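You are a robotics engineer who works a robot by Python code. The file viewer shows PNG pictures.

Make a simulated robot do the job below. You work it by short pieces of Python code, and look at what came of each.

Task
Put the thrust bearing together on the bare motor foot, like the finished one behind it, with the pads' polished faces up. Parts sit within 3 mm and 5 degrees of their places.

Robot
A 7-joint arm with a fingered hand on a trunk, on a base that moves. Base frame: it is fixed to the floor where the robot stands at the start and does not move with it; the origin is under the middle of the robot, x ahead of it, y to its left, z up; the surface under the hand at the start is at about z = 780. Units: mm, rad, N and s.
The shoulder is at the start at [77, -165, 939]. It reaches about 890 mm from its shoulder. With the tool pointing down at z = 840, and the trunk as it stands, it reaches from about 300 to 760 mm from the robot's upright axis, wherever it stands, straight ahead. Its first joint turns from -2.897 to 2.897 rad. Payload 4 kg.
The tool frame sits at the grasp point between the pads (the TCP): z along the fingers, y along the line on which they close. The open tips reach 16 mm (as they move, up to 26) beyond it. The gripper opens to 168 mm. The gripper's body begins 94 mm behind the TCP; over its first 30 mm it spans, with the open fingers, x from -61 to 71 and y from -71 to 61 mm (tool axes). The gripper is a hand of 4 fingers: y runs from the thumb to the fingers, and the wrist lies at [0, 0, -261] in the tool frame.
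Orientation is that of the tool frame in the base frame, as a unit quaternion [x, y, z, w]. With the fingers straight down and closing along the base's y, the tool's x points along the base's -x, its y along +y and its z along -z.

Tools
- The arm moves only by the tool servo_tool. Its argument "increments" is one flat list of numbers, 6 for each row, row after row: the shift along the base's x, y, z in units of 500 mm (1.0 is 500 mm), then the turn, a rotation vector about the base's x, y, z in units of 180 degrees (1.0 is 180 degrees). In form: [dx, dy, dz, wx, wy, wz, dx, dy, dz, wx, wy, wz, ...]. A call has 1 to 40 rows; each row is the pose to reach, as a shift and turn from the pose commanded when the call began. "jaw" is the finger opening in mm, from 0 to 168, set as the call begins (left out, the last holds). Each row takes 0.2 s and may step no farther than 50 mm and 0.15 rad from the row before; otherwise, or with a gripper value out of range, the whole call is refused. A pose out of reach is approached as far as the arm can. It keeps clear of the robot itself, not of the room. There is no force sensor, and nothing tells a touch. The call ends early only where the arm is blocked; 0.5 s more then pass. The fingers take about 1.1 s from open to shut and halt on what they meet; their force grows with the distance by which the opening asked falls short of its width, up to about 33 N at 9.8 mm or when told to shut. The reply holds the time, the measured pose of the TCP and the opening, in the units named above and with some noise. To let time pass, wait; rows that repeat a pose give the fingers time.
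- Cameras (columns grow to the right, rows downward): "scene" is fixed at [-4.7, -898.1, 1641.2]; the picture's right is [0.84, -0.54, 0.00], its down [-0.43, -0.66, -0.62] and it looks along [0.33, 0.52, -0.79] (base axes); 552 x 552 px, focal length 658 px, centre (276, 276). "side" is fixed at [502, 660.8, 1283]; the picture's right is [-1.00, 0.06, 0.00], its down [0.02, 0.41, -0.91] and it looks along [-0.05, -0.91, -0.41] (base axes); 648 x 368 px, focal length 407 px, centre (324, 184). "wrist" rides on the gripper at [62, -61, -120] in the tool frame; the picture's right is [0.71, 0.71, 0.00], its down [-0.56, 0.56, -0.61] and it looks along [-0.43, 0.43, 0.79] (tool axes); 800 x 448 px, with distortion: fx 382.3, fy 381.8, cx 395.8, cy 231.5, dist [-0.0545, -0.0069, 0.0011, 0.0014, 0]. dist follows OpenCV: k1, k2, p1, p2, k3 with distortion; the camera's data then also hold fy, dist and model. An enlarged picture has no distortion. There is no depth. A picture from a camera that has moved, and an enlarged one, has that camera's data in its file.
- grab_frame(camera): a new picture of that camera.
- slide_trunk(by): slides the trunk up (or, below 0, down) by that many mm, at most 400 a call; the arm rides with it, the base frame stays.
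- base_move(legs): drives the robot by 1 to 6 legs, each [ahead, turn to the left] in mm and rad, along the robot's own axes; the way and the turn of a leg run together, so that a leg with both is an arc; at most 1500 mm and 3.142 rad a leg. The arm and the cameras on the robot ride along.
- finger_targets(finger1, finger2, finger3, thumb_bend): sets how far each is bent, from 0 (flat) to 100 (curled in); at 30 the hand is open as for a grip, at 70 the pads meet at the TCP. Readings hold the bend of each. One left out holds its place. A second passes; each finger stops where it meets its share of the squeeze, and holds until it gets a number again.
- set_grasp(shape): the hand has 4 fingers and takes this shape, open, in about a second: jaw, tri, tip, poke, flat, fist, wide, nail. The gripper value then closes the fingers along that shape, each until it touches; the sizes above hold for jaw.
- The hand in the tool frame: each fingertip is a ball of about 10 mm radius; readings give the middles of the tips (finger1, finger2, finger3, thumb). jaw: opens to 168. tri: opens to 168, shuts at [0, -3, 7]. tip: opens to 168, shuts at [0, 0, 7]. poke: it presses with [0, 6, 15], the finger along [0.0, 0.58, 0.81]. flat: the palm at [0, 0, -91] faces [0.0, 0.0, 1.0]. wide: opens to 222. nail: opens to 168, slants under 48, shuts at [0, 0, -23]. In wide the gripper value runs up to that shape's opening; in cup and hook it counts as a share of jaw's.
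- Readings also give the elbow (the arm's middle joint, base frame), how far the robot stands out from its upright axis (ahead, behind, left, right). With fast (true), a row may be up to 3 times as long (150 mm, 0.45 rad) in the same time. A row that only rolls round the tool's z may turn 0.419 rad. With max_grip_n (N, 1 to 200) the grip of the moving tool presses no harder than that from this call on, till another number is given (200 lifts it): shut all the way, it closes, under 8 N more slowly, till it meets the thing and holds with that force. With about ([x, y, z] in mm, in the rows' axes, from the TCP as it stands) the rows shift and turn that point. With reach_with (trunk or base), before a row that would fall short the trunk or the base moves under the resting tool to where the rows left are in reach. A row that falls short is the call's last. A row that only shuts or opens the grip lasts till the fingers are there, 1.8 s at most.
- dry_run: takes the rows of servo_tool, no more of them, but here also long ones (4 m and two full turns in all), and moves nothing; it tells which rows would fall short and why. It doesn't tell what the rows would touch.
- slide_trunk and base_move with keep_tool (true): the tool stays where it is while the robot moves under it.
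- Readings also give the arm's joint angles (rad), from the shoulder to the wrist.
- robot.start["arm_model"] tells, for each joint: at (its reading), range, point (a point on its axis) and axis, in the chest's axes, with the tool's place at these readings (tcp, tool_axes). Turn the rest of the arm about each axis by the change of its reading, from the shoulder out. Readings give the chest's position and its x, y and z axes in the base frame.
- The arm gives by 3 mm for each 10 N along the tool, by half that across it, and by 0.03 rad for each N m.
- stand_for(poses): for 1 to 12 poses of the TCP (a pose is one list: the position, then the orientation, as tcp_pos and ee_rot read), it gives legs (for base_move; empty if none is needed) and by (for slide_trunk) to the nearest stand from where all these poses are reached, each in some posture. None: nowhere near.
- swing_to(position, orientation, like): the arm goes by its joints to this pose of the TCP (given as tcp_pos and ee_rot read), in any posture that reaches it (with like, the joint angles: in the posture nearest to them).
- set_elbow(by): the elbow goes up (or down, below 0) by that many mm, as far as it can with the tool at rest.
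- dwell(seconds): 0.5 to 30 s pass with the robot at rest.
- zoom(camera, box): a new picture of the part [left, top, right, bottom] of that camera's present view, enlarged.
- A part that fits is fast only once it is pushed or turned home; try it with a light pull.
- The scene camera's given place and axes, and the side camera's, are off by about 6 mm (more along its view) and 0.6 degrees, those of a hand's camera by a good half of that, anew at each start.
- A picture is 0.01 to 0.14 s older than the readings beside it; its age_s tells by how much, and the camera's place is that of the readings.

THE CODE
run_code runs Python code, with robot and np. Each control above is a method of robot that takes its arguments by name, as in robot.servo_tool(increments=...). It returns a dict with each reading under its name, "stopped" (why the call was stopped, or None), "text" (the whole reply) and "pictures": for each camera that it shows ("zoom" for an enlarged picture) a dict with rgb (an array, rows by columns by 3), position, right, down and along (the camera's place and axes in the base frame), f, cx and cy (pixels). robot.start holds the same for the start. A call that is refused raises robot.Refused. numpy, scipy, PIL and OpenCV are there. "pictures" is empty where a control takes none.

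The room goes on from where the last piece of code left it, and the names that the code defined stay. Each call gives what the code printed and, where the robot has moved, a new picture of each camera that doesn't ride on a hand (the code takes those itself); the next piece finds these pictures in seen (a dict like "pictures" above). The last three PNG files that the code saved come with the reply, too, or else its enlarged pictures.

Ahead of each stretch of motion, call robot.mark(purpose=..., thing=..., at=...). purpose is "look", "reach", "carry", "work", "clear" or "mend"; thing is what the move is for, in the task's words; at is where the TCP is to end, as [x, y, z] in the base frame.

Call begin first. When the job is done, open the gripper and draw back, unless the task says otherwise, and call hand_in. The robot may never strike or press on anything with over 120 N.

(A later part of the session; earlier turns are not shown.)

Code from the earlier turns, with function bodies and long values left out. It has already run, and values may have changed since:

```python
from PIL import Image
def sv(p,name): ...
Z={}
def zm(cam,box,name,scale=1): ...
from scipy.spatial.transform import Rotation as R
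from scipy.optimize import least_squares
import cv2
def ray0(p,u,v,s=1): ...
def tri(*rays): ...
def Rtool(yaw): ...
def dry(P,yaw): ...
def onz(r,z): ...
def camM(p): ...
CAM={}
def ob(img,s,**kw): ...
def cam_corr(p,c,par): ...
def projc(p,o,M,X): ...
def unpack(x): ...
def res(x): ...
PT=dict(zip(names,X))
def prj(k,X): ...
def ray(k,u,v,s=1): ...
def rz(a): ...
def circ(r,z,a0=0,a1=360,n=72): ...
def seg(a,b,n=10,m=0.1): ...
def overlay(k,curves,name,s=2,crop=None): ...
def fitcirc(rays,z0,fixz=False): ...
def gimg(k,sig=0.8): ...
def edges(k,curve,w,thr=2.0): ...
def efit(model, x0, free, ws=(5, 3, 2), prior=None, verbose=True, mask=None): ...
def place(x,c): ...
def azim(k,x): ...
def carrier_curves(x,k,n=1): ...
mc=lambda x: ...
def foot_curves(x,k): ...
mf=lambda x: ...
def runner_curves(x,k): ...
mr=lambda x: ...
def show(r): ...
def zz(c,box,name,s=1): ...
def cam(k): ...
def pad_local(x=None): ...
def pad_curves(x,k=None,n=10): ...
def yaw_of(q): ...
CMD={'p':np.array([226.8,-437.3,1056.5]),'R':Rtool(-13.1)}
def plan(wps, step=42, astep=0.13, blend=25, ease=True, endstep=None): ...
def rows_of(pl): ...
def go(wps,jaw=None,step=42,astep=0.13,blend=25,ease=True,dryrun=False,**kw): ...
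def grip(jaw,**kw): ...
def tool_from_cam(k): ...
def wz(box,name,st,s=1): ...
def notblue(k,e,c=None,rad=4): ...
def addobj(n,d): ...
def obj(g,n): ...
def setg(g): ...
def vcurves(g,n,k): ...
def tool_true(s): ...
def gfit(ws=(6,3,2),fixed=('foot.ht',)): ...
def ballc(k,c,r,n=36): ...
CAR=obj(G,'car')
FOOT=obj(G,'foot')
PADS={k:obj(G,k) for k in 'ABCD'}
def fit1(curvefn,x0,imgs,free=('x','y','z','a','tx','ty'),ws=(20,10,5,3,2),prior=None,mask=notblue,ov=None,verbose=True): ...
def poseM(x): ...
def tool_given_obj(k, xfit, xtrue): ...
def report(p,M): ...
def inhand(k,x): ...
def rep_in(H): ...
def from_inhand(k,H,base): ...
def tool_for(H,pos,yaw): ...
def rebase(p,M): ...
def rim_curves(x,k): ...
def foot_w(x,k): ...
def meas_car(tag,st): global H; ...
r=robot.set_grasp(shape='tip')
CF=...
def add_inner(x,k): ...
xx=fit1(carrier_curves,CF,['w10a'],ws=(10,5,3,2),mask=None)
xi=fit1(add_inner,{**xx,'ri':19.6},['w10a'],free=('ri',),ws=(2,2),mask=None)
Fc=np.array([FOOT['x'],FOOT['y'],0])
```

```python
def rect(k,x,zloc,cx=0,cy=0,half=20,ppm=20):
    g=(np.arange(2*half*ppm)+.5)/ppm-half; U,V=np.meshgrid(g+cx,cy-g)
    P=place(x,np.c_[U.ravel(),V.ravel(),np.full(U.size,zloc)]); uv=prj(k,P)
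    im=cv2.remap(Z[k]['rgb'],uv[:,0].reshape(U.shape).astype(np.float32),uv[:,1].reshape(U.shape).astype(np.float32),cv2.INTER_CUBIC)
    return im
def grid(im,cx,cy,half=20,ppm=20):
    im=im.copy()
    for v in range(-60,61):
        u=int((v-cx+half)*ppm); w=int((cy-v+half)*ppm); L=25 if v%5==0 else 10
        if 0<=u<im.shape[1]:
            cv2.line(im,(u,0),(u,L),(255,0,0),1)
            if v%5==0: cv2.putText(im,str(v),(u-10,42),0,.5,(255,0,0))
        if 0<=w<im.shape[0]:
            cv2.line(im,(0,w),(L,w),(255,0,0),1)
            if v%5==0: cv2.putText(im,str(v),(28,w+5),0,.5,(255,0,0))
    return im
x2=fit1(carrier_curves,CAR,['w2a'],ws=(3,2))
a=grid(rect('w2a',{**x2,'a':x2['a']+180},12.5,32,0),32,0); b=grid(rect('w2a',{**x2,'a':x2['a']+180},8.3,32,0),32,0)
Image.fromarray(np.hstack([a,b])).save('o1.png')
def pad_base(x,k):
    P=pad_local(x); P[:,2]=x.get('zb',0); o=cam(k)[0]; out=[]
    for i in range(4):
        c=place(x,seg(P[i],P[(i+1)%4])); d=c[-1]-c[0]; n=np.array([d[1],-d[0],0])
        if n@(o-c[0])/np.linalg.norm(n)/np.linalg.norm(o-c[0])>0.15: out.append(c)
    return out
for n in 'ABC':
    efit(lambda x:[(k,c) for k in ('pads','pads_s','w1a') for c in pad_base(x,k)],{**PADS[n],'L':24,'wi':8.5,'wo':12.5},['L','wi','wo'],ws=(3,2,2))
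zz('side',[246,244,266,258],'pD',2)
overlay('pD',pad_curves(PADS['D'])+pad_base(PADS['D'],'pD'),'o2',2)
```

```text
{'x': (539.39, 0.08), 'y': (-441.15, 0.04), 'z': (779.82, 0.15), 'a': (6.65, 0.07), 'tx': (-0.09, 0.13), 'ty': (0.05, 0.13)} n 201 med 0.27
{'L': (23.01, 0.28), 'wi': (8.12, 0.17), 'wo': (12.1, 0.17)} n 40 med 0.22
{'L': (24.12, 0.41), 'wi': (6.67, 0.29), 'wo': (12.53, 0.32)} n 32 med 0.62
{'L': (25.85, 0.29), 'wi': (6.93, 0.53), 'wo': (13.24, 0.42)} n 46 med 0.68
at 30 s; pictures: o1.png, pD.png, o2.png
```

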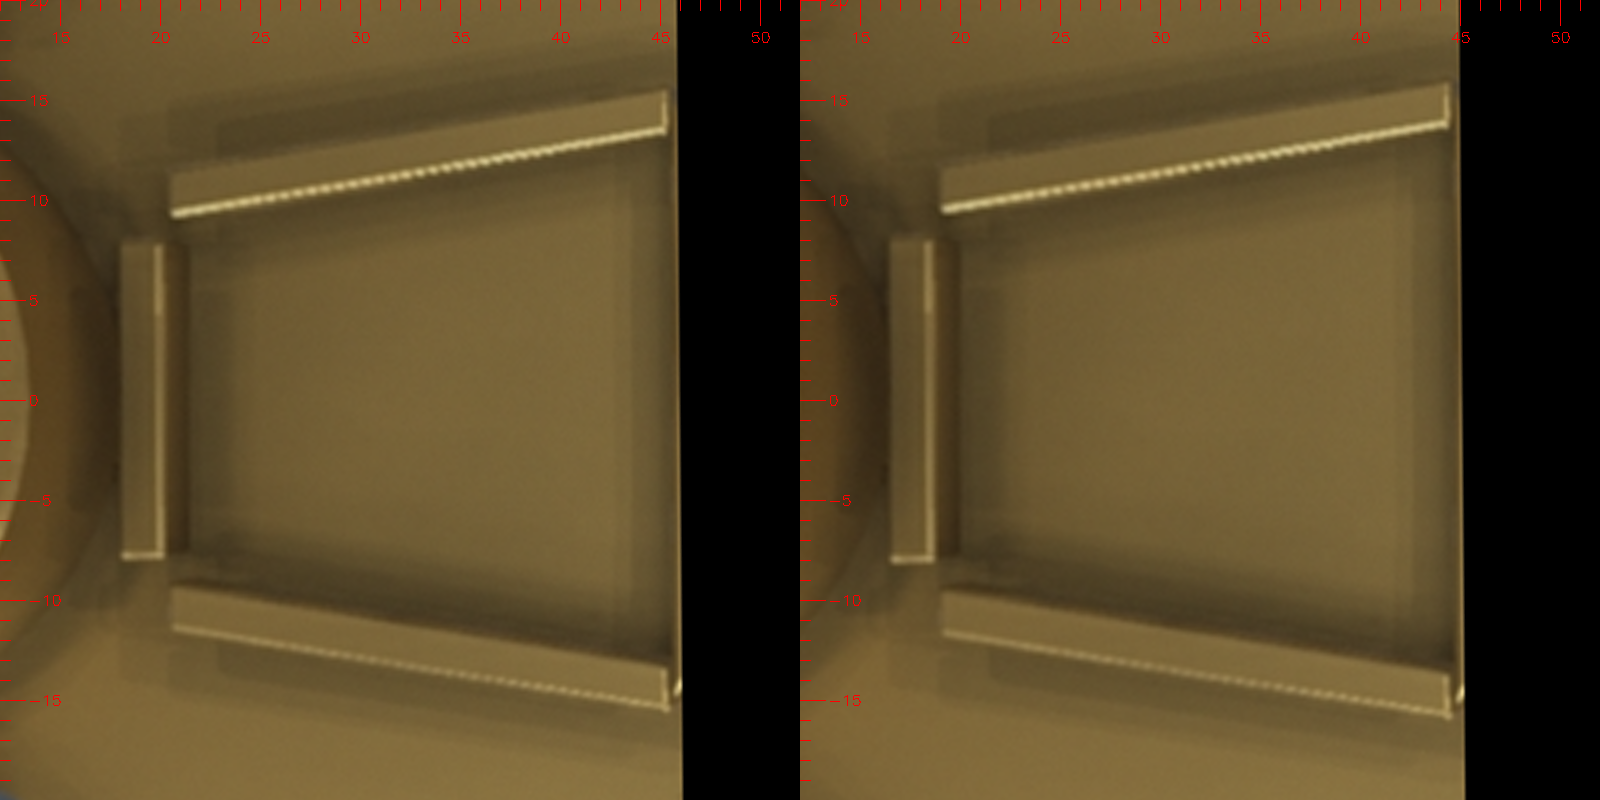

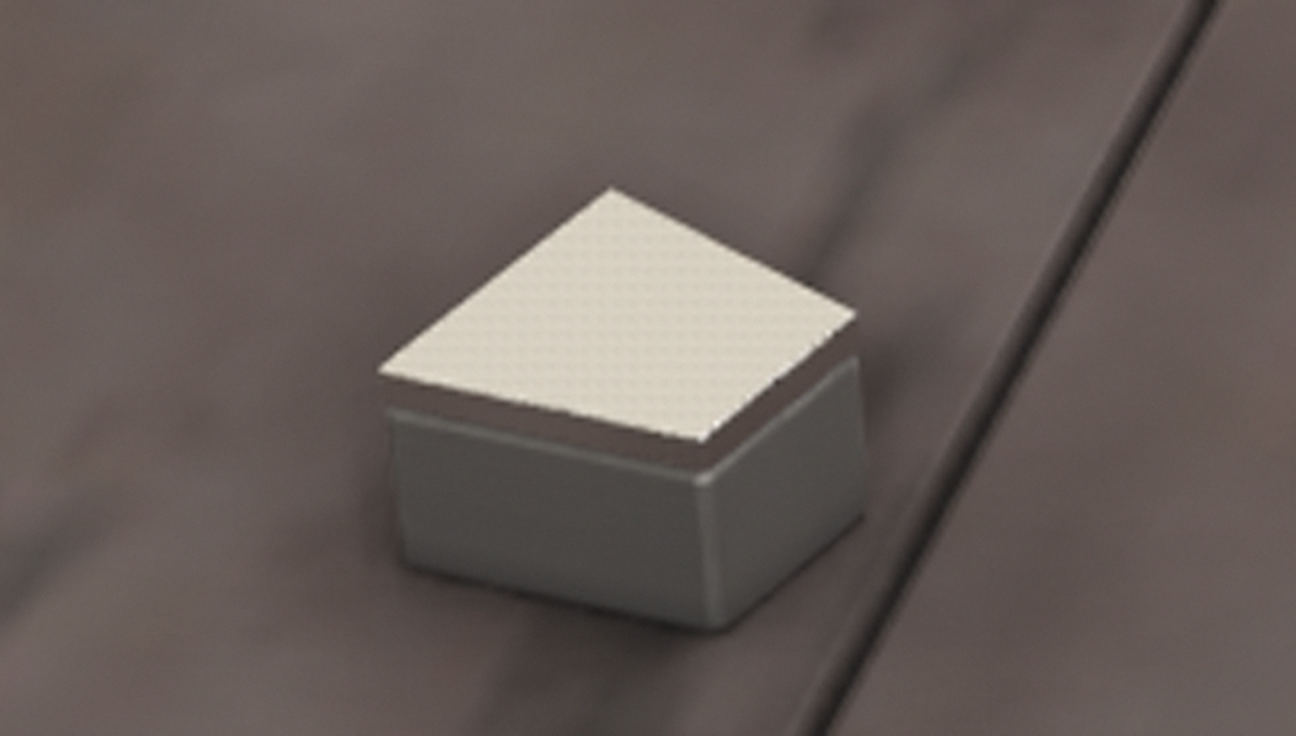

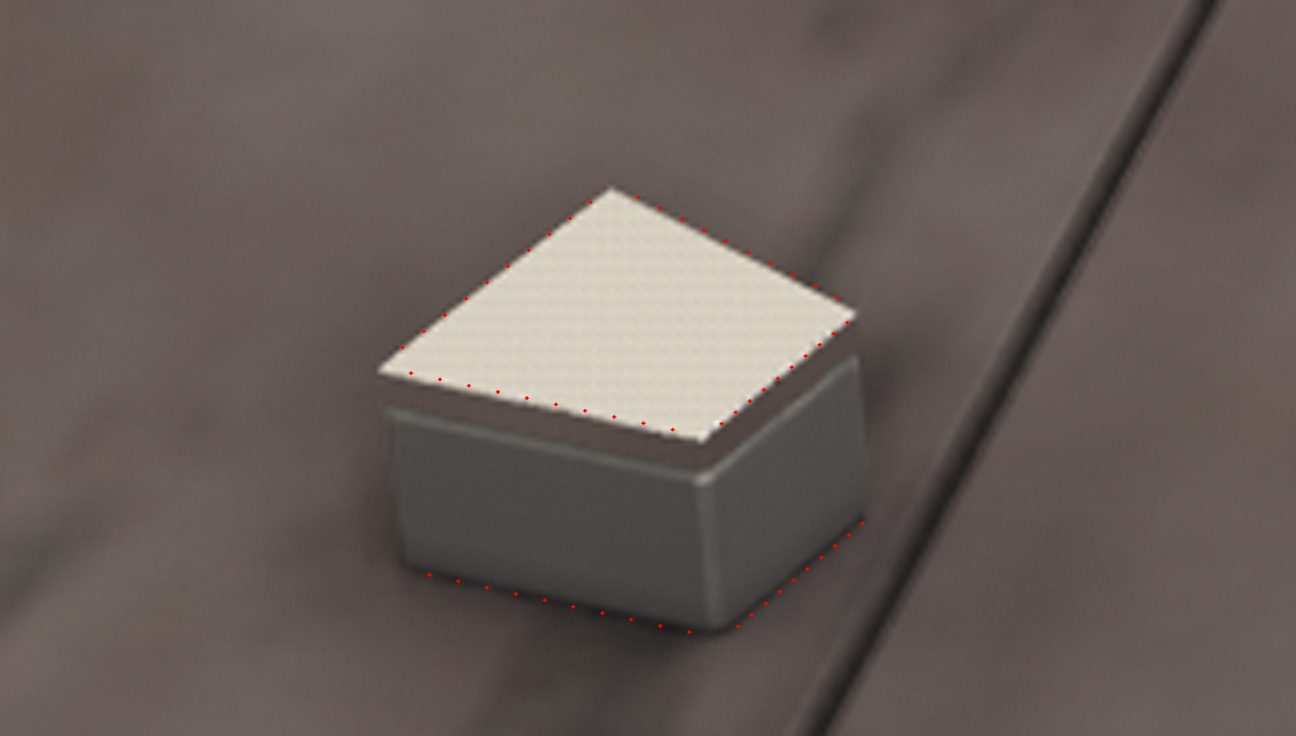

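```python
CF=dict(CF); RP=32.95
def grasp_pt(n,z=798.5):
    P=PADS[n]; return np.array([P['x'],P['y'],0])+rz(P['a'])@[-0.8,0,z]
g=grasp_pt('B'); psi=PADS['B']['a']-180
CMD['R']=R.from_rotvec(np.radians([0,0,-0.4]))*CMD['R']; CMD['p']=CMD['p']+[-0.2,0.6,0]
robot.mark(purpose='reach',thing='first pad',at=list(map(float,g)))
def go2(wps,slow,jaw=None,step=40,sstep=8,blend=25,**kw):
    # fast part through wps, then a slow straight last stretch to slow=(pos,Rot), all in one call
    pl=plan(wps,step,0.14,blend,True); a=pl[-1][0]; b=np.array(slow,float); n=int(np.ceil(np.linalg.norm(b-a)/sstep))
    for t in (1-(1-np.arange(1,n+1)/n)**1.4): pl.append((a+(b-a)*t,pl[-1][1]))
    if jaw is not None: kw['jaw']=jaw
    r=robot.servo_tool(increments=rows_of(pl),**kw)
    CMD['p']=pl[-1][0].copy(); CMD['R']=R.from_rotvec(pl[-1][1])*CMD['R']
    show(r); print('rows',len(pl),'cmd',CMD['p'],'err',np.array(r['tcp_pos'])-CMD['p'],'rot err deg',np.degrees((R.from_quat(r['ee_rot'])*CMD['R'].inv()).as_rotvec()))
    if r['stopped'] or 'short' in r['text']: print(r['text'])
    return r
r=go2([([326,-560,912],Rtool(-33)),(g+[0,0,70],Rtool(psi)),(g+[0,0,22],Rtool(psi))],g+[0,0,1],jaw=40)
wz([300,140,500,290],'w11',11,1.5)
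zz('side',[335,155,385,195],'h11',2)
```

```text
{'stopped': None, 'time_s': 32.6, 'tcp_pos': [330.9, -452.5, 798.3], 'ee_rot': [0.106, 0.994, 0.002, -0.001], 'finger_gap': 39.3, 'shape': 'tip', 'bend': [4.0, 60.0, 3.0, 61.0], 'fingertips': [[125.1, 0.2, -12.8], [-0.4, 29.6, 8.1], [-125.7, -0.7, -11.9], [-0.4, -29.4, 6.8]], 'joint angles': [1.129, -0.918, 0.209, 2.304, -0.002, 0.628, -1.796], 'robot x, y, heading': [-24.6, -152.4, -0.231], 'chest position': [-23.0, -155.4, 1021.1]}
rows 12 cmd [ 330.78 -451.72  799.5 ] err [ 0.12 -0.78 -1.2 ] rot err deg [0.25 0.08 0.06]
at 33 s; pictures: scene, side, w11.png, h11.png
```

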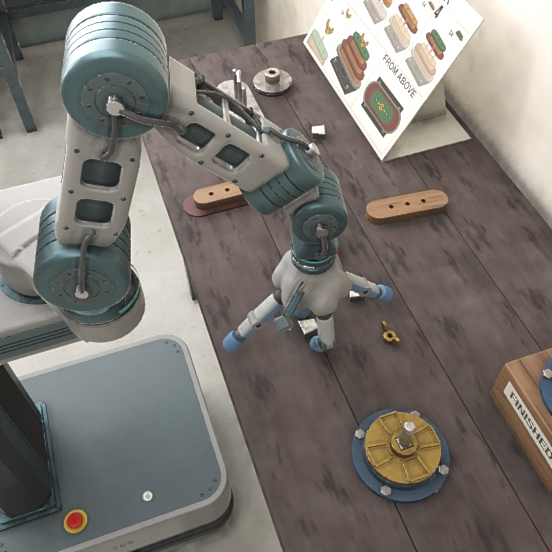

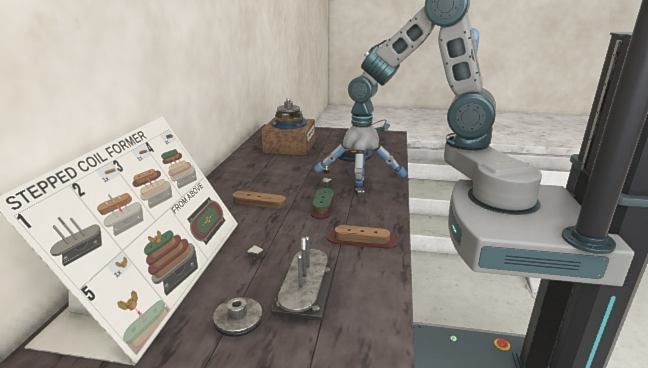

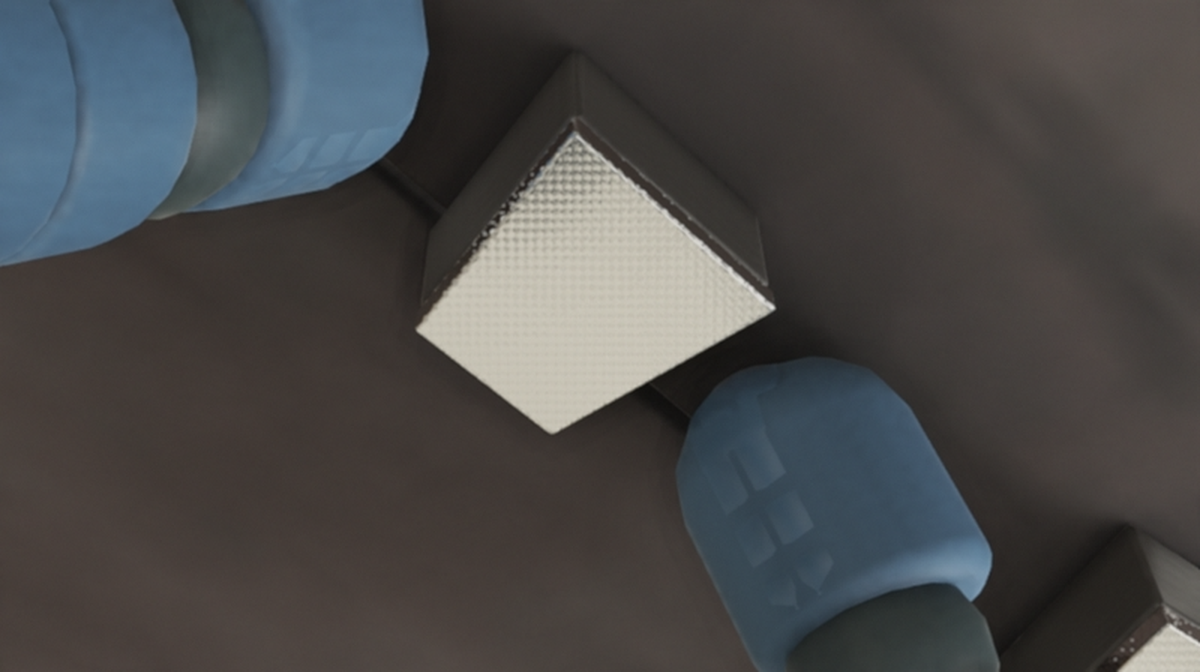

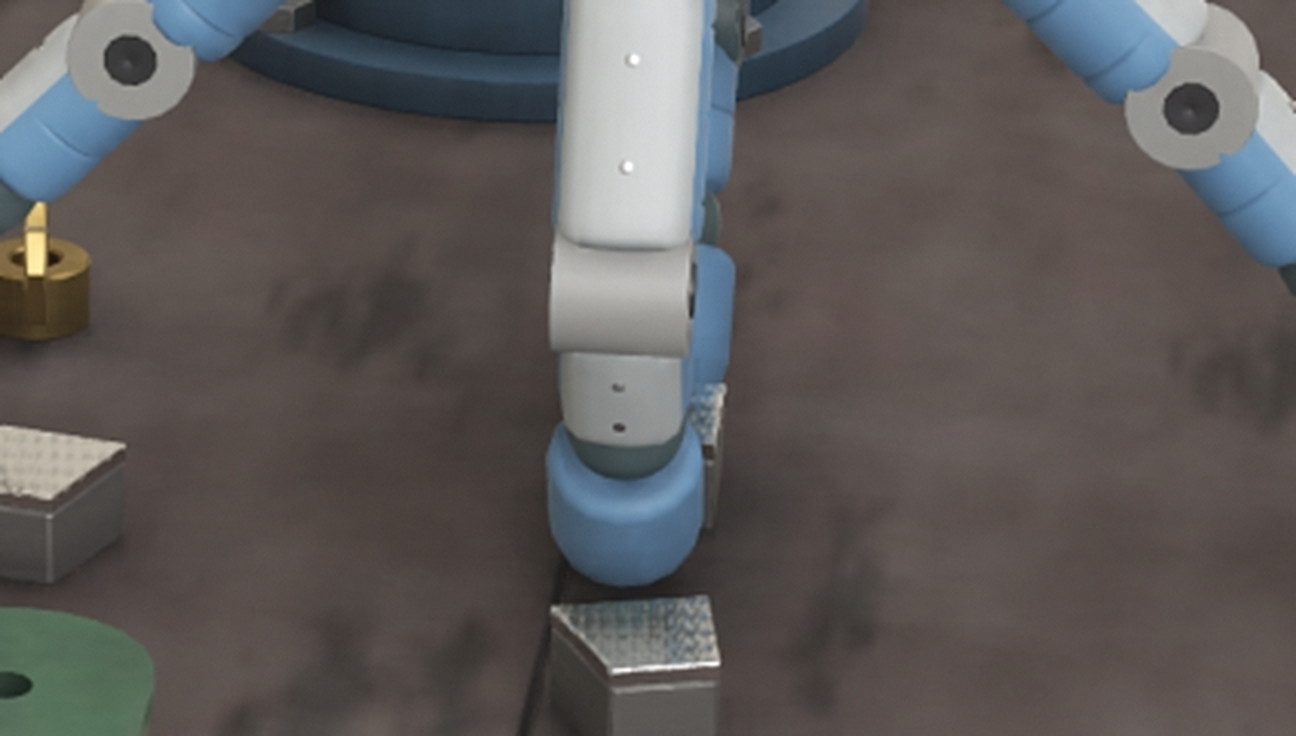

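```python
def pad_top(x,k): return pad_curves(x,k,n=24)
def bright_edges(k,curve,w,thr=6):
    # edge from the bright polished top (inside) to darker outside; curve runs counter-clockwise seen from above
    uv=prj(k,curve); t=np.gradient(uv,axis=0); t/=np.linalg.norm(t,axis=1)[:,None]+1e-9; n=np.c_[-t[:,1],t[:,0]]
    return uv,n
PD=dict(L=24.0,wi=8.5,wo=12.5)
x=fit1(pad_top,{**PADS['B'],**PD},['w11'],free=('x','y','z','a'),ws=(20,10,4,2),ov='o1')
Hp=inhand('w11',x); rep_in(Hp); report(*tool_given_obj('w11',x,PADS['B']))
x=fit1(pad_top,x,['w11'],ws=(3,2)); rep_in(inhand('w11',x))
x=fit1(pad_top,{**x,'tx':0,'ty':0},['w11'],free=('x','y','a','L','wi','wo'),ws=(3,2))
```

```text
{'x': (330.16, 0.12), 'y': (-452.68, 0.08), 'z': (778.4, 0.2), 'a': (167.94, 0.2)} n 96 med 0.22
in hand (upright axes): pos [ -0.94   1.13 -18.59] euler zyx [-179.92    0.1    -0.08]
tool [ 330.64 -452.87  797.93] yaw -12.32 tilt(about x,y) [ 0.05 -0.12]
{'x': (330.08, 0.4), 'y': (-452.75, 0.26), 'z': (778.5, 0.47), 'a': (167.93, 0.21), 'tx': (-0.15, 0.4), 'ty': (0.09, 0.52)} n 96 med 0.13
in hand (upright axes): pos [ -1.     1.04 -18.5 ] euler zyx [-179.93    0.16   -0.24]
{'x': (330.1, 0.02), 'y': (-452.72, 0.03), 'a': (167.94, 0.18), 'L': (23.99, 0.05), 'wi': (8.44, 0.06), 'wo': (12.53, 0.06)} n 96 med 0.04
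at 33 s; pictures: o1.png
```

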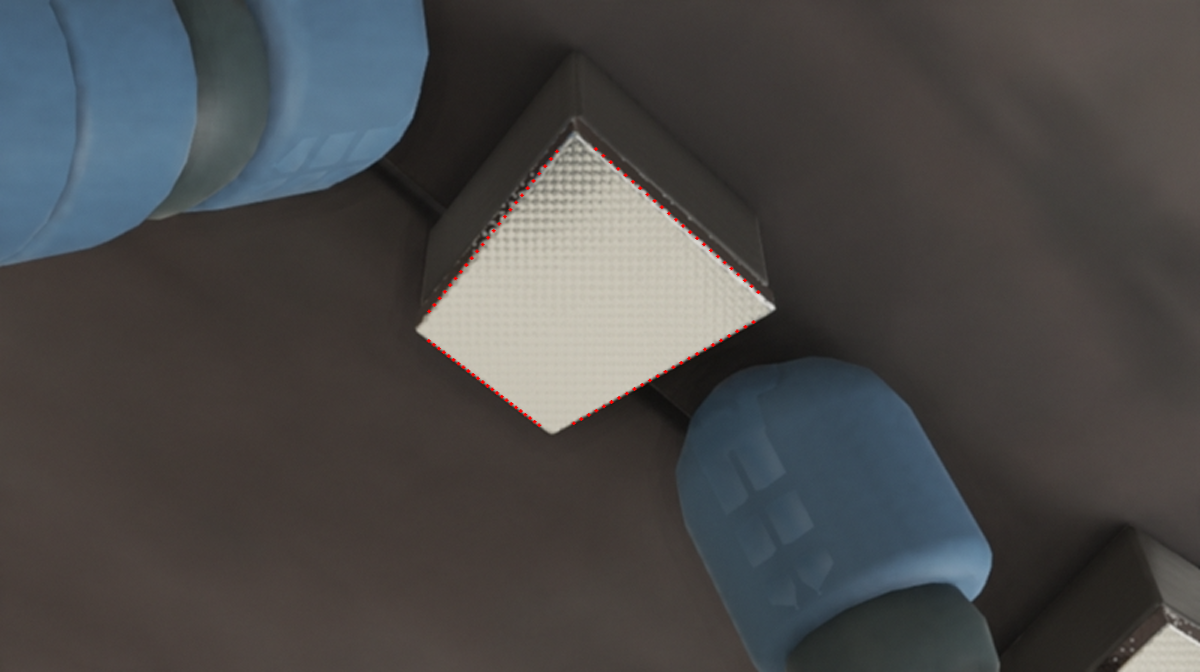

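```python
PD=dict(L=24.0,wi=8.45,wo=12.53)
r=go([(CMD['p']+[0.15,1.1,0.6],CMD['R'])],jaw=0,max_grip_n=10)
wz([300,140,500,290],'w12',12,1.5)
x=fit1(pad_top,from_inhand('w12',Hp,PD),['w12'],ws=(20,10,4,2),ov='o1',prior={'tx':(0,3),'ty':(0,3)})
Hp=inhand('w12',x); rep_in(Hp)
```

```text
{'stopped': None, 'time_s': 33.3, 'tcp_pos': [332.3, -451.4, 798.8], 'ee_rot': [0.106, 0.994, 0.002, 0.0], 'finger_gap': 22.8, 'shape': 'tip', 'bend': [4.0, 64.0, 3.0, 65.0], 'fingertips': [[125.1, 0.2, -12.8], [0.4, 21.7, 7.3], [-125.7, -0.7, -11.9], [-0.1, -20.5, 6.6]], 'joint angles': [1.126, -0.922, 0.204, 2.307, -0.002, 0.628, -1.789], 'robot x, y, heading': [-24.6, -152.4, -0.231], 'chest position': [-23.2, -155.4, 1021.1]}
rows 1 cmd [ 330.93 -450.62  800.1 ] err [ 1.37 -0.78 -1.3 ] rot err deg [ 0.24 -0.03  0.06]
{'x': (328.15, 0.48), 'y': (-452.91, 0.33), 'z': (781.08, 0.57), 'a': (168.76, 0.3), 'tx': (2.13, 0.57), 'ty': (1.66, 0.6)} n 96 med 0.15
in hand (upright axes): pos [ -2.03  -1.6  -16.63] euler zyx [-179.07    2.18    1.74]
at 33 s; pictures: scene, side, w12.png, o1.png
```

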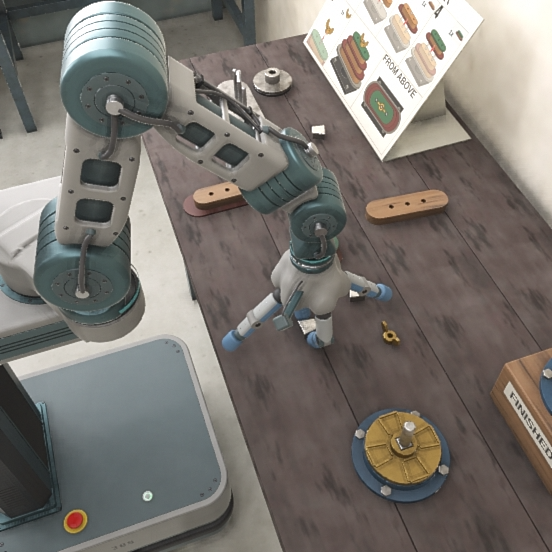

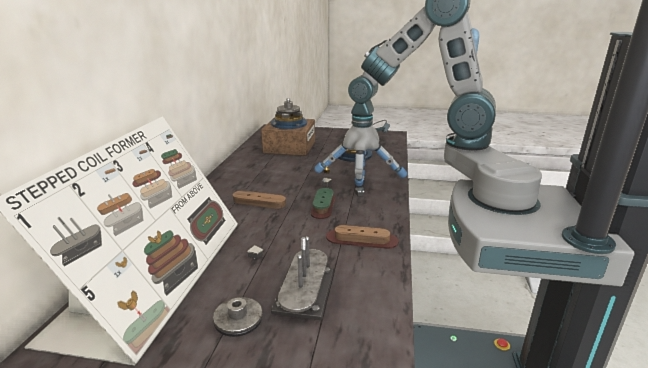

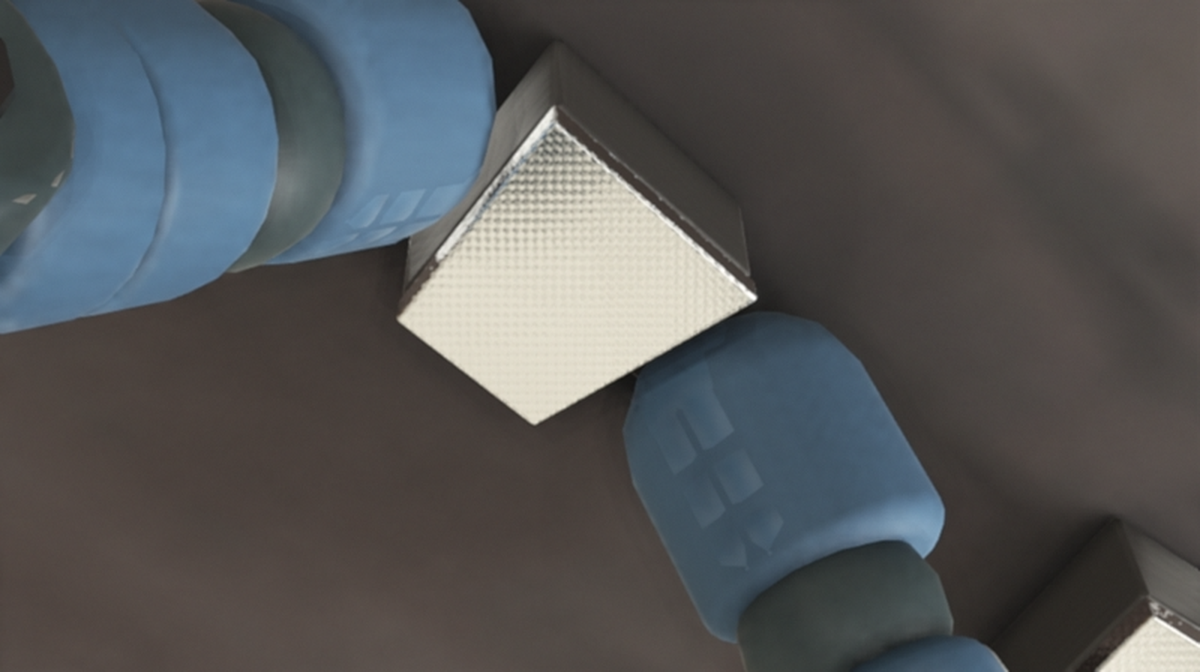

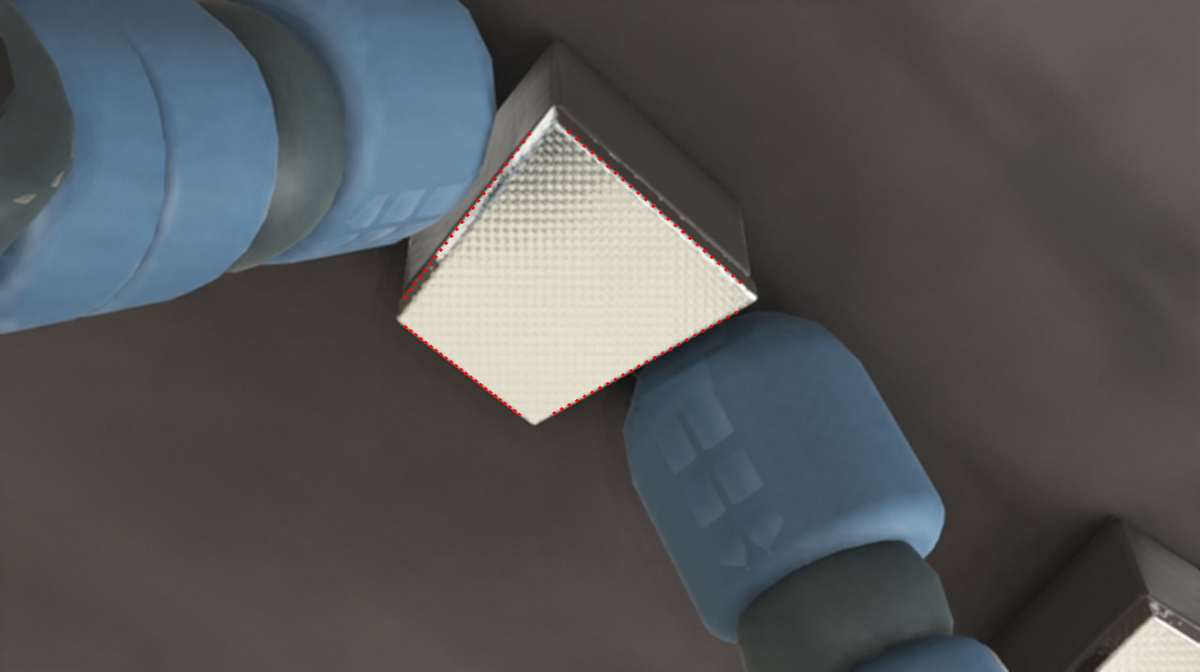

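```python
def pocket(q): # q: outward direction in degrees relative to the carrier
    a=CF['a']+q; return np.array([CF['x'],CF['y'],CF['z']+CAR['hp']])+rz(a)@[RP,0,0],a
pk,pa=pocket(90); print(pk,pa)
robot.mark(purpose='carry',thing='first pad',at=list(map(float,pk+[0,0,19])))
r=go([(CMD['p']+[0,0,25],CMD['R'])],step=12)
wz([335,160,465,250],'w13',13,1.5)
```

```text
[ 327.61 -654.04  810.13] 76.76449370214222
{'stopped': None, 'time_s': 34.7, 'tcp_pos': [330.0, -450.9, 822.8], 'ee_rot': [0.106, 0.994, 0.002, 0.0], 'finger_gap': 15.9, 'shape': 'tip', 'bend': [20.0, 66.0, 20.0, 66.0], 'fingertips': [[105.7, 0.5, 2.5], [0.1, 17.9, 6.7], [-105.8, 0.2, 0.9], [-0.2, -16.6, 6.2]], 'joint angles': [1.126, -0.92, 0.129, 2.293, -0.002, 0.719, -1.791], 'robot x, y, heading': [-24.6, -152.4, -0.23], 'chest position': [-23.1, -155.4, 1021.1]}
rows 4 cmd [ 330.93 -450.62  825.1 ] err [-0.93 -0.28 -2.3 ] rot err deg [ 0.24 -0.03  0.06]
at 35 s; pictures: scene, side, w13.png
```

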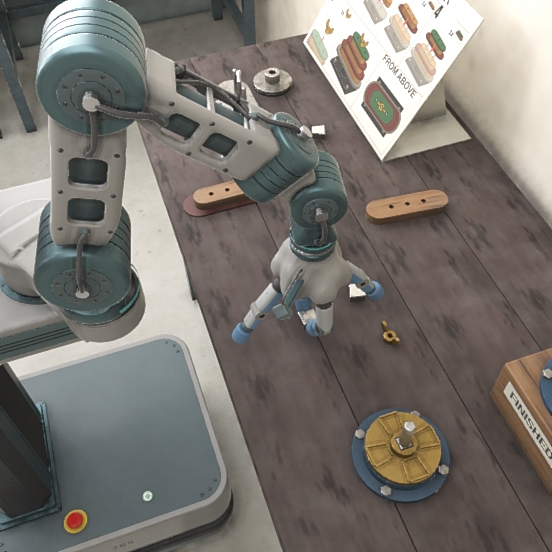

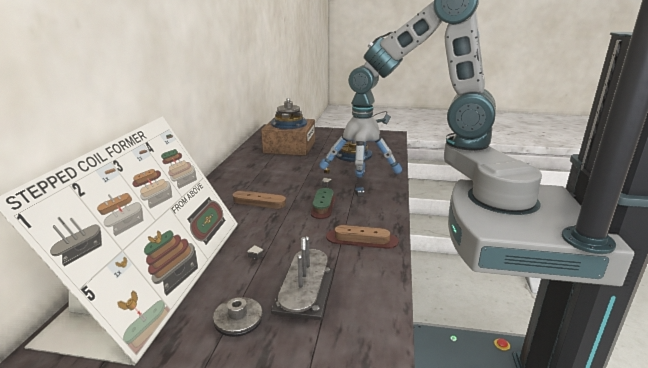

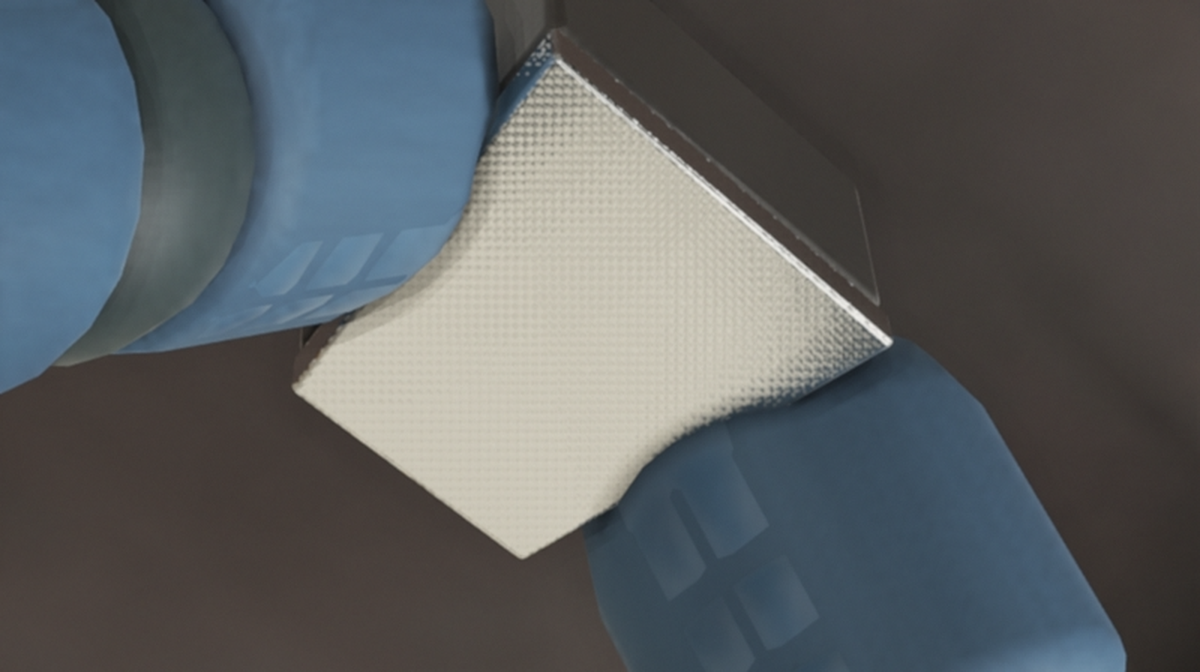

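```python
def pad_full(x,k,top=True,base=True):
    P=pad_local(x); o=cam(k)[0]; out=[]; vis=[]
    for i in range(4):
        c=place(x,seg(P[i],P[(i+1)%4],24,0.04)); d=c[-1]-c[0]; n=np.array([d[1],-d[0],0]); v=n@(o-c[0])/np.linalg.norm(n)/np.linalg.norm(o-c[0]); vis.append(v)
        out.append(c)
        if v>0.12 and base:
            B=pad_local({'L':x['L']-x.get('db',0.3),'wi':x['wi']-x.get('db',0.3)/2,'wo':x['wo']-x.get('db',0.3)/2}); B[:,2]=x.get('zb',0.2)
            out.append(place(x,seg(B[i],B[(i+1)%4],20,0.08)))
    if base:
        for i in range(4):
            if vis[i]*vis[i-1]<0:
                c=P[i]*[1-0.3/12,1-0.3/11,0]; out.append(place(x,seg(c+[0,0,1],c+[0,0,12],10)))
    return out
def pnp(k,x0,corners,s=1.5,prior=3):
    def f(v):
        x={**x0,**dict(zip(('x','y','z','a','tx','ty'),v))}; P=place(x,pad_local(x)); uv=prj(k,P)
        return np.r_[np.concatenate([uv[i]-((np.array(c)+.5)/s-.5) for i,c in corners.items()]),v[4]/prior,v[5]/prior]
    r=least_squares(f,[x0[q] for q in ('x','y','z','a','tx','ty')]); print('pnp',r.x,np.abs(r.fun).max()); return {**x0,**dict(zip(('x','y','z','a','tx','ty'),map(float,r.x)))}
wz([320,135,480,250],'w13',13,1.5)
x0=from_inhand('w13',Hp,PD); print(prj('w13',place(x0,pad_local(x0)))*1.5)
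x=fit1(pad_top,x0,['w13'],ws=(12,6,3,2),prior={'tx':(0,2),'ty':(0,2)}); rep_in(inhand('w13',x))
overlay('w13',pad_full(x,'w13'),'o1',2)
zz('side',[345,168,375,190],'h13',2)
overlay('h13',pad_full(x,'h13'),'o2',1.5)
```

```text
[[325.8  439.54]
 [511.6  582.1 ]
 [808.06 418.15]
 [528.54 173.82]]
{'x': (332.17, 0.5), 'y': (-448.35, 0.29), 'z': (799.12, 0.55), 'a': (169.48, 0.37), 'tx': (-0.06, 0.81), 'ty': (-5.36, 0.71)} n 61 med 0.05
in hand (upright axes): pos [  2.22   2.81 -23.57] euler zyx [-178.21   -5.19    1.06]
at 35 s; pictures: o1.png, h13.png, o2.png
```

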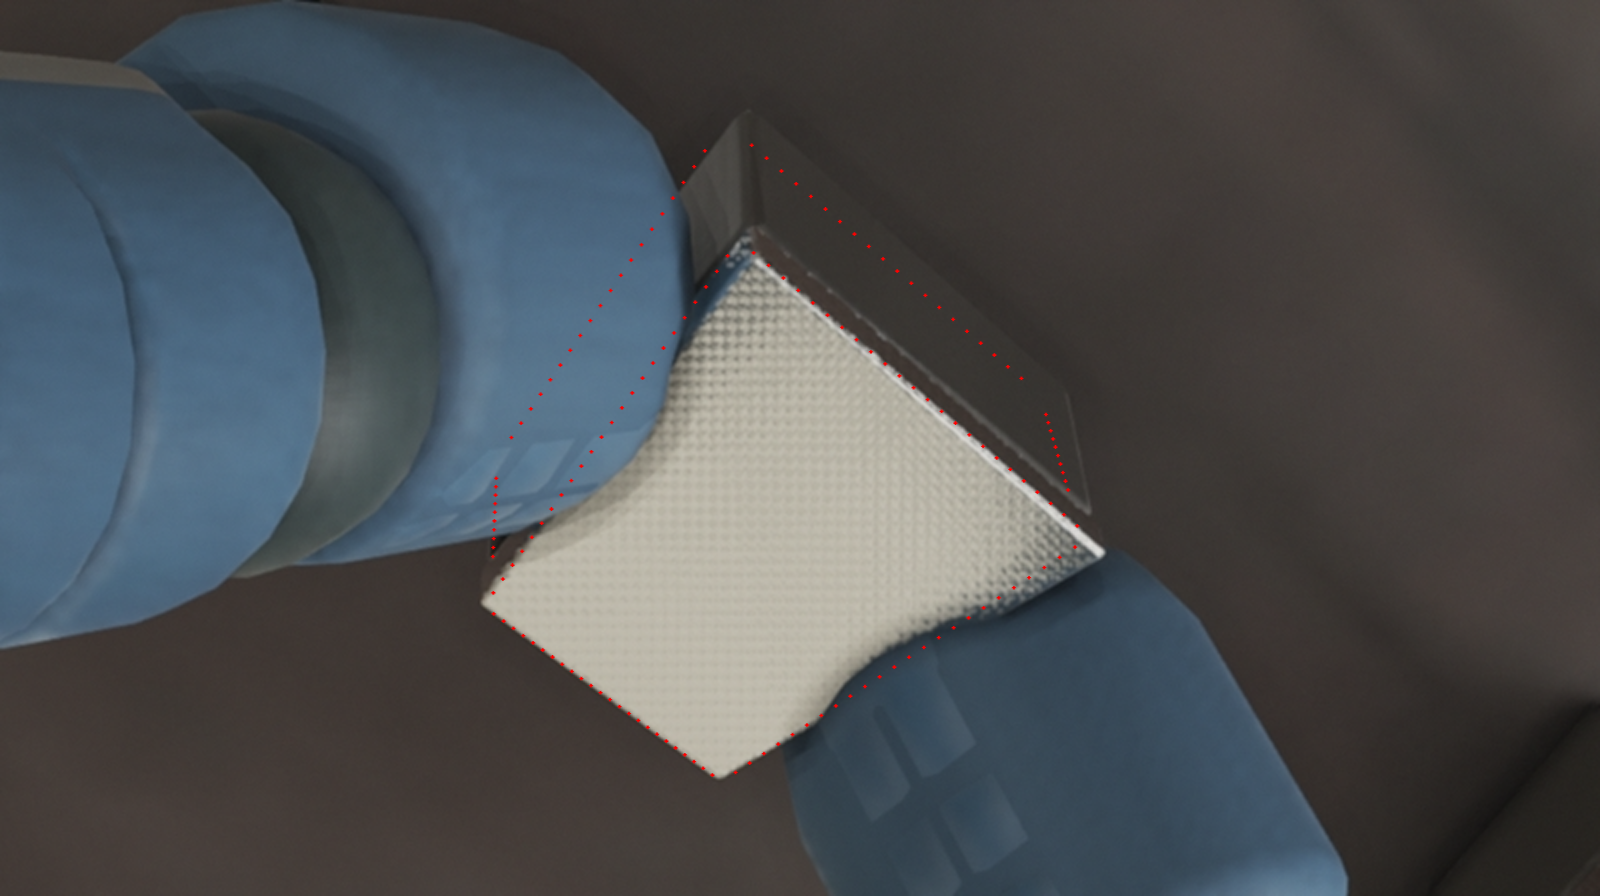

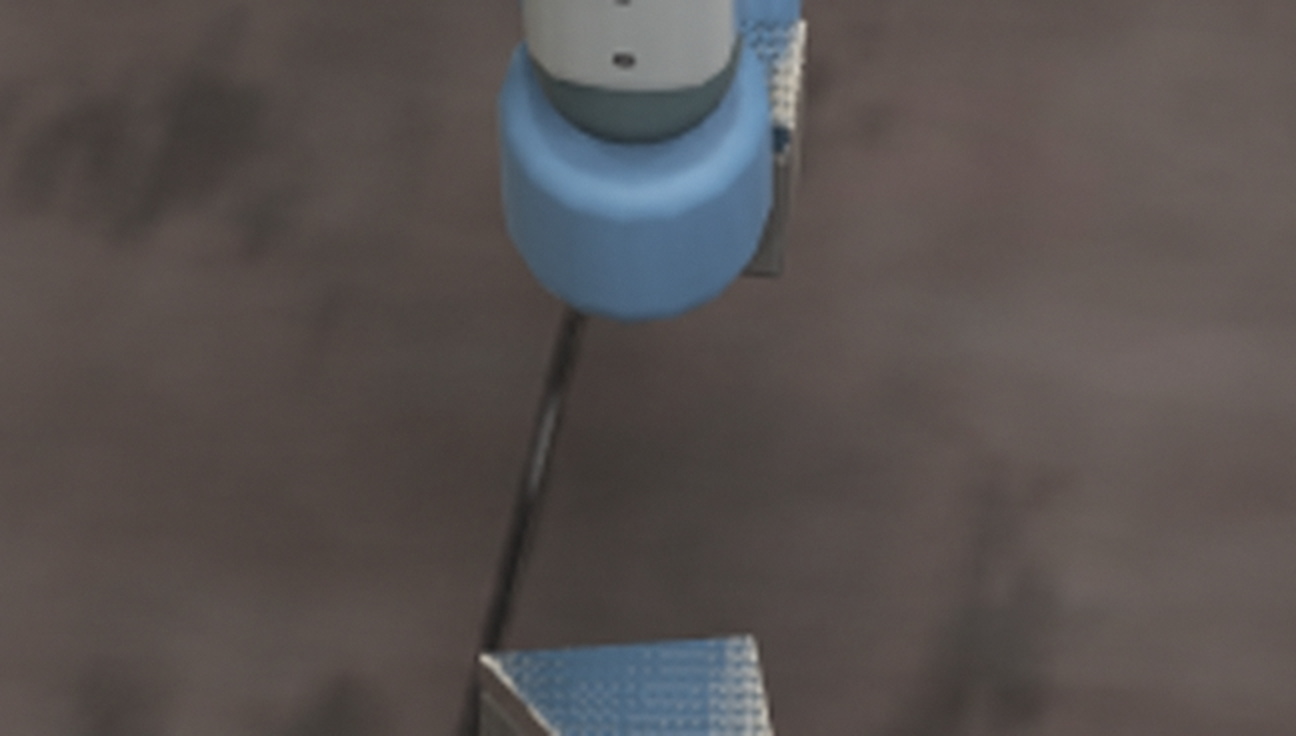

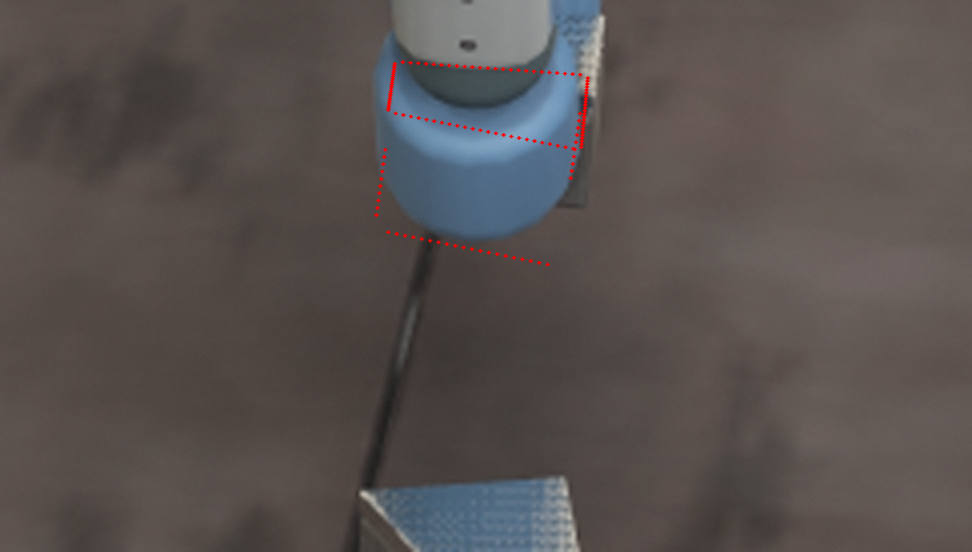

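```python
CB=dict(dt=0.,db=0.3,zb=0.3)
def pad_corners(cb=None):
    cb=cb or CB; P=pad_local(PD); u=np.sign(P)*[1,1,0]
    T=P-u*cb['dt']; B=P-u*cb['db']; B[:,2]=cb['zb']; return np.vstack([T,B])
Q6=('x','y','z','a','tx','ty')
def pnp(x0,obs,prior=5,extra=None):
    def f(v):
        x={**x0,**dict(zip(Q6,v))}; P=place(x,pad_corners()); r=[]
        for k,s,corners in obs:
            uv=prj(k,P); r+=[(uv[i]-((np.array(c)+.5)/s-.5))/(1 if i<4 else 1.5) for i,c in corners.items()]
        return np.r_[np.concatenate(r),v[4]/prior,v[5]/prior]
    r=least_squares(f,[x0.get(q,0) for q in Q6]); print('pnp',r.x,'sd',np.sqrt(np.diag(np.linalg.inv(r.jac.T@r.jac))),'max',np.abs(r.fun).max().round(2)); return {**x0,**dict(zip(Q6,map(float,r.x)))}
x11=fit1(pad_top,{**PADS['B'],**PD},['w11'],free=('x','y','z','a'),ws=(20,10,4,2))
c11={0:(416,329),1:(553,434),2:(776,308),3:(575,131),7:(576,52),6:(758,219),4:(431,229)}
def f(v):
    uv=prj('w11',place(x11,pad_corners(dict(dt=v[0],db=v[1],zb=v[2])))); return np.concatenate([uv[i]-((np.array(c)+.5)/1.5-.5) for i,c in c11.items()])
s=least_squares(f,[0,.3,.3]); print(s.x,s.fun); CB=dict(zip(('dt','db','zb'),s.x))
x=pnp(x11,[('w11',1.5,c11)])
x=pnp(x0,[('w13',2,{0:(482,603),1:(721,779),2:(1106,552),3:(753,256),7:(749,110),6:(1067,393)})]); Hp=inhand('w13',x); rep_in(Hp)
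overlay('w13',pad_full(x,'w13'),'o1',2)
```

```text
{'x': (330.14, 0.12), 'y': (-452.69, 0.08), 'z': (778.43, 0.2), 'a': (167.95, 0.19)} n 96 med 0.01
[0.09 0.38 0.62] [-0.18  0.47 -0.94 -0.35 -0.28  0.32 -1.07 -0.38 -1.88 -1.91 -1.48 -2.44  0.43  4.44]
pnp [ 330.06 -452.57  778.36  167.71    0.12    0.29] sd [0.31 0.22 0.49 0.26 0.44 0.44] max 2.38
pnp [ 328.43 -449.74  803.32  168.41   -1.41    0.06] sd [0.26 0.2  0.4  0.22 0.38 0.38] max 1.33
in hand (upright axes): pos [ -1.14   0.65 -19.37] euler zyx [-179.34   -0.19   -1.42]
at 35 s; pictures: o1.png
```

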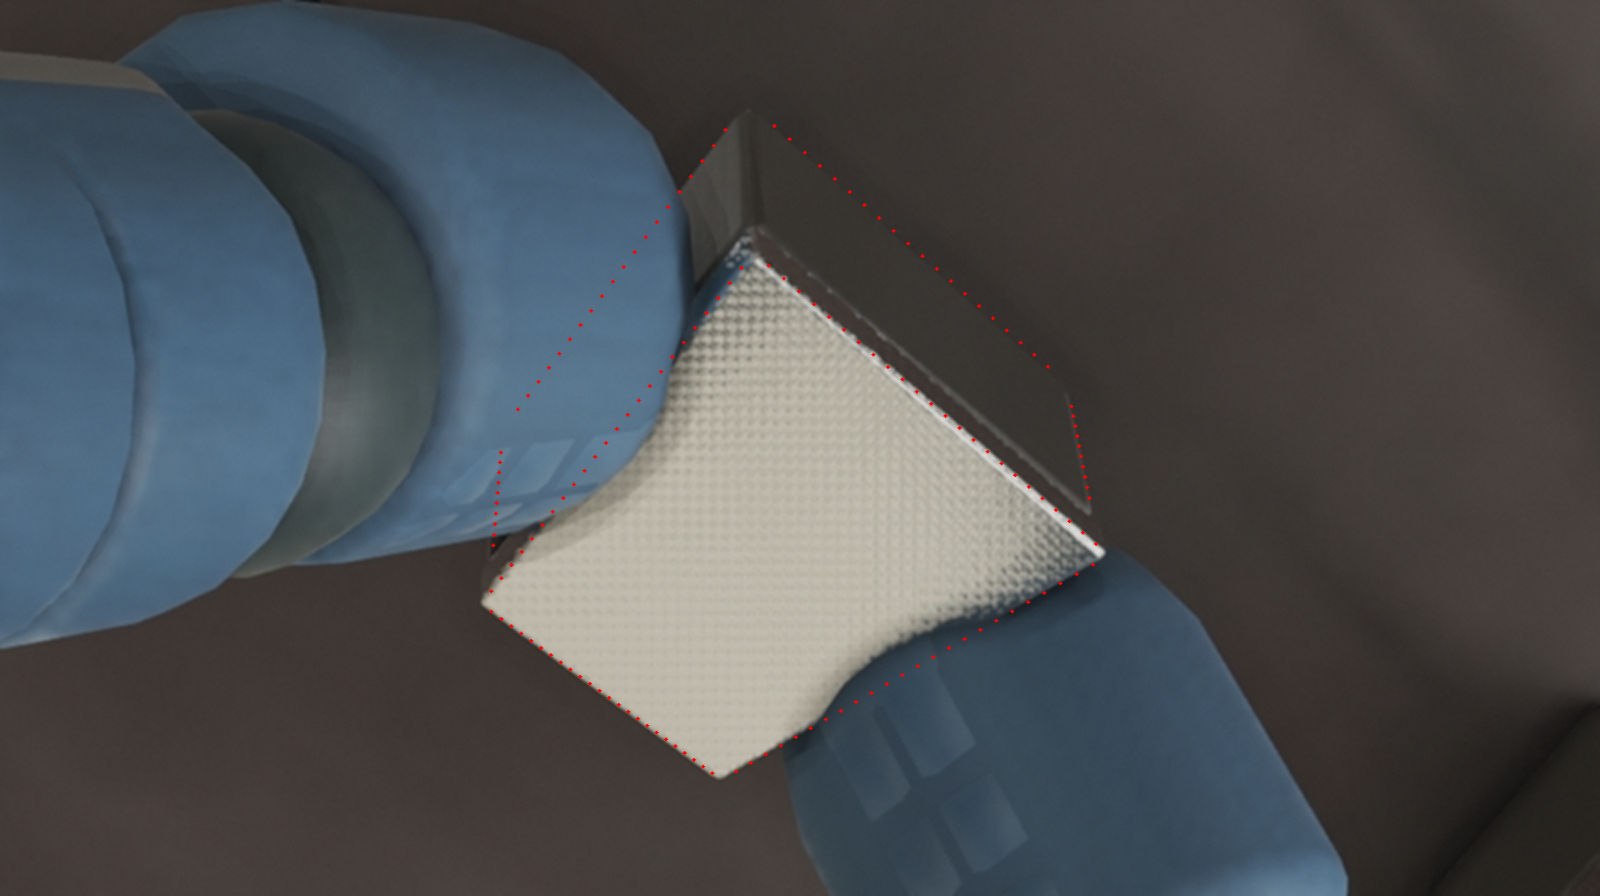

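```python
CMD['p']=CMD['p']+[0,-0.3,-1.5]
pt,Rt=tool_for(Hp,pk+[0,0,7.2],pa); print(pt,yaw_of(Rt.as_quat()))
r=go2([([330,-470,885],Rtool(-22)),([329,-590,898],Rtool(-92)),(pt+[0,0,58],Rt),(pt+[0,0,20],Rt)],pt,step=38,sstep=7)
wz([250,90,550,290],'w14',14,1.5)
wz([320,135,480,250],'w14p',14,2)
zz('side',[332,128,374,156],'h14',2)
```

```text
[ 326.23 -654.93  836.68] -103.90427054907373
{'stopped': None, 'time_s': 38.9, 'tcp_pos': [326.6, -656.5, 838.1], 'ee_rot': [0.787, 0.617, 0.001, 0.013], 'finger_gap': 15.9, 'shape': 'tip', 'bend': [27.0, 66.0, 27.0, 66.0], 'fingertips': [[98.5, 0.4, 4.6], [-0.2, 16.6, 6.8], [-97.1, -0.5, 5.1], [-0.2, -16.6, 6.2]], 'joint angles': [1.086, -0.393, 0.468, 1.737, -0.003, 0.911, -0.675], 'robot x, y, heading': [-24.6, -152.4, -0.23], 'chest position': [-23.8, -157.0, 1022.3]}
rows 18 cmd [ 326.23 -654.93  836.68] err [ 0.37 -1.57  1.42] rot err deg [-0.18 -0.11  0.1 ]
at 39 s; pictures: scene, side, w14.png, w14p.png, h14.png
```

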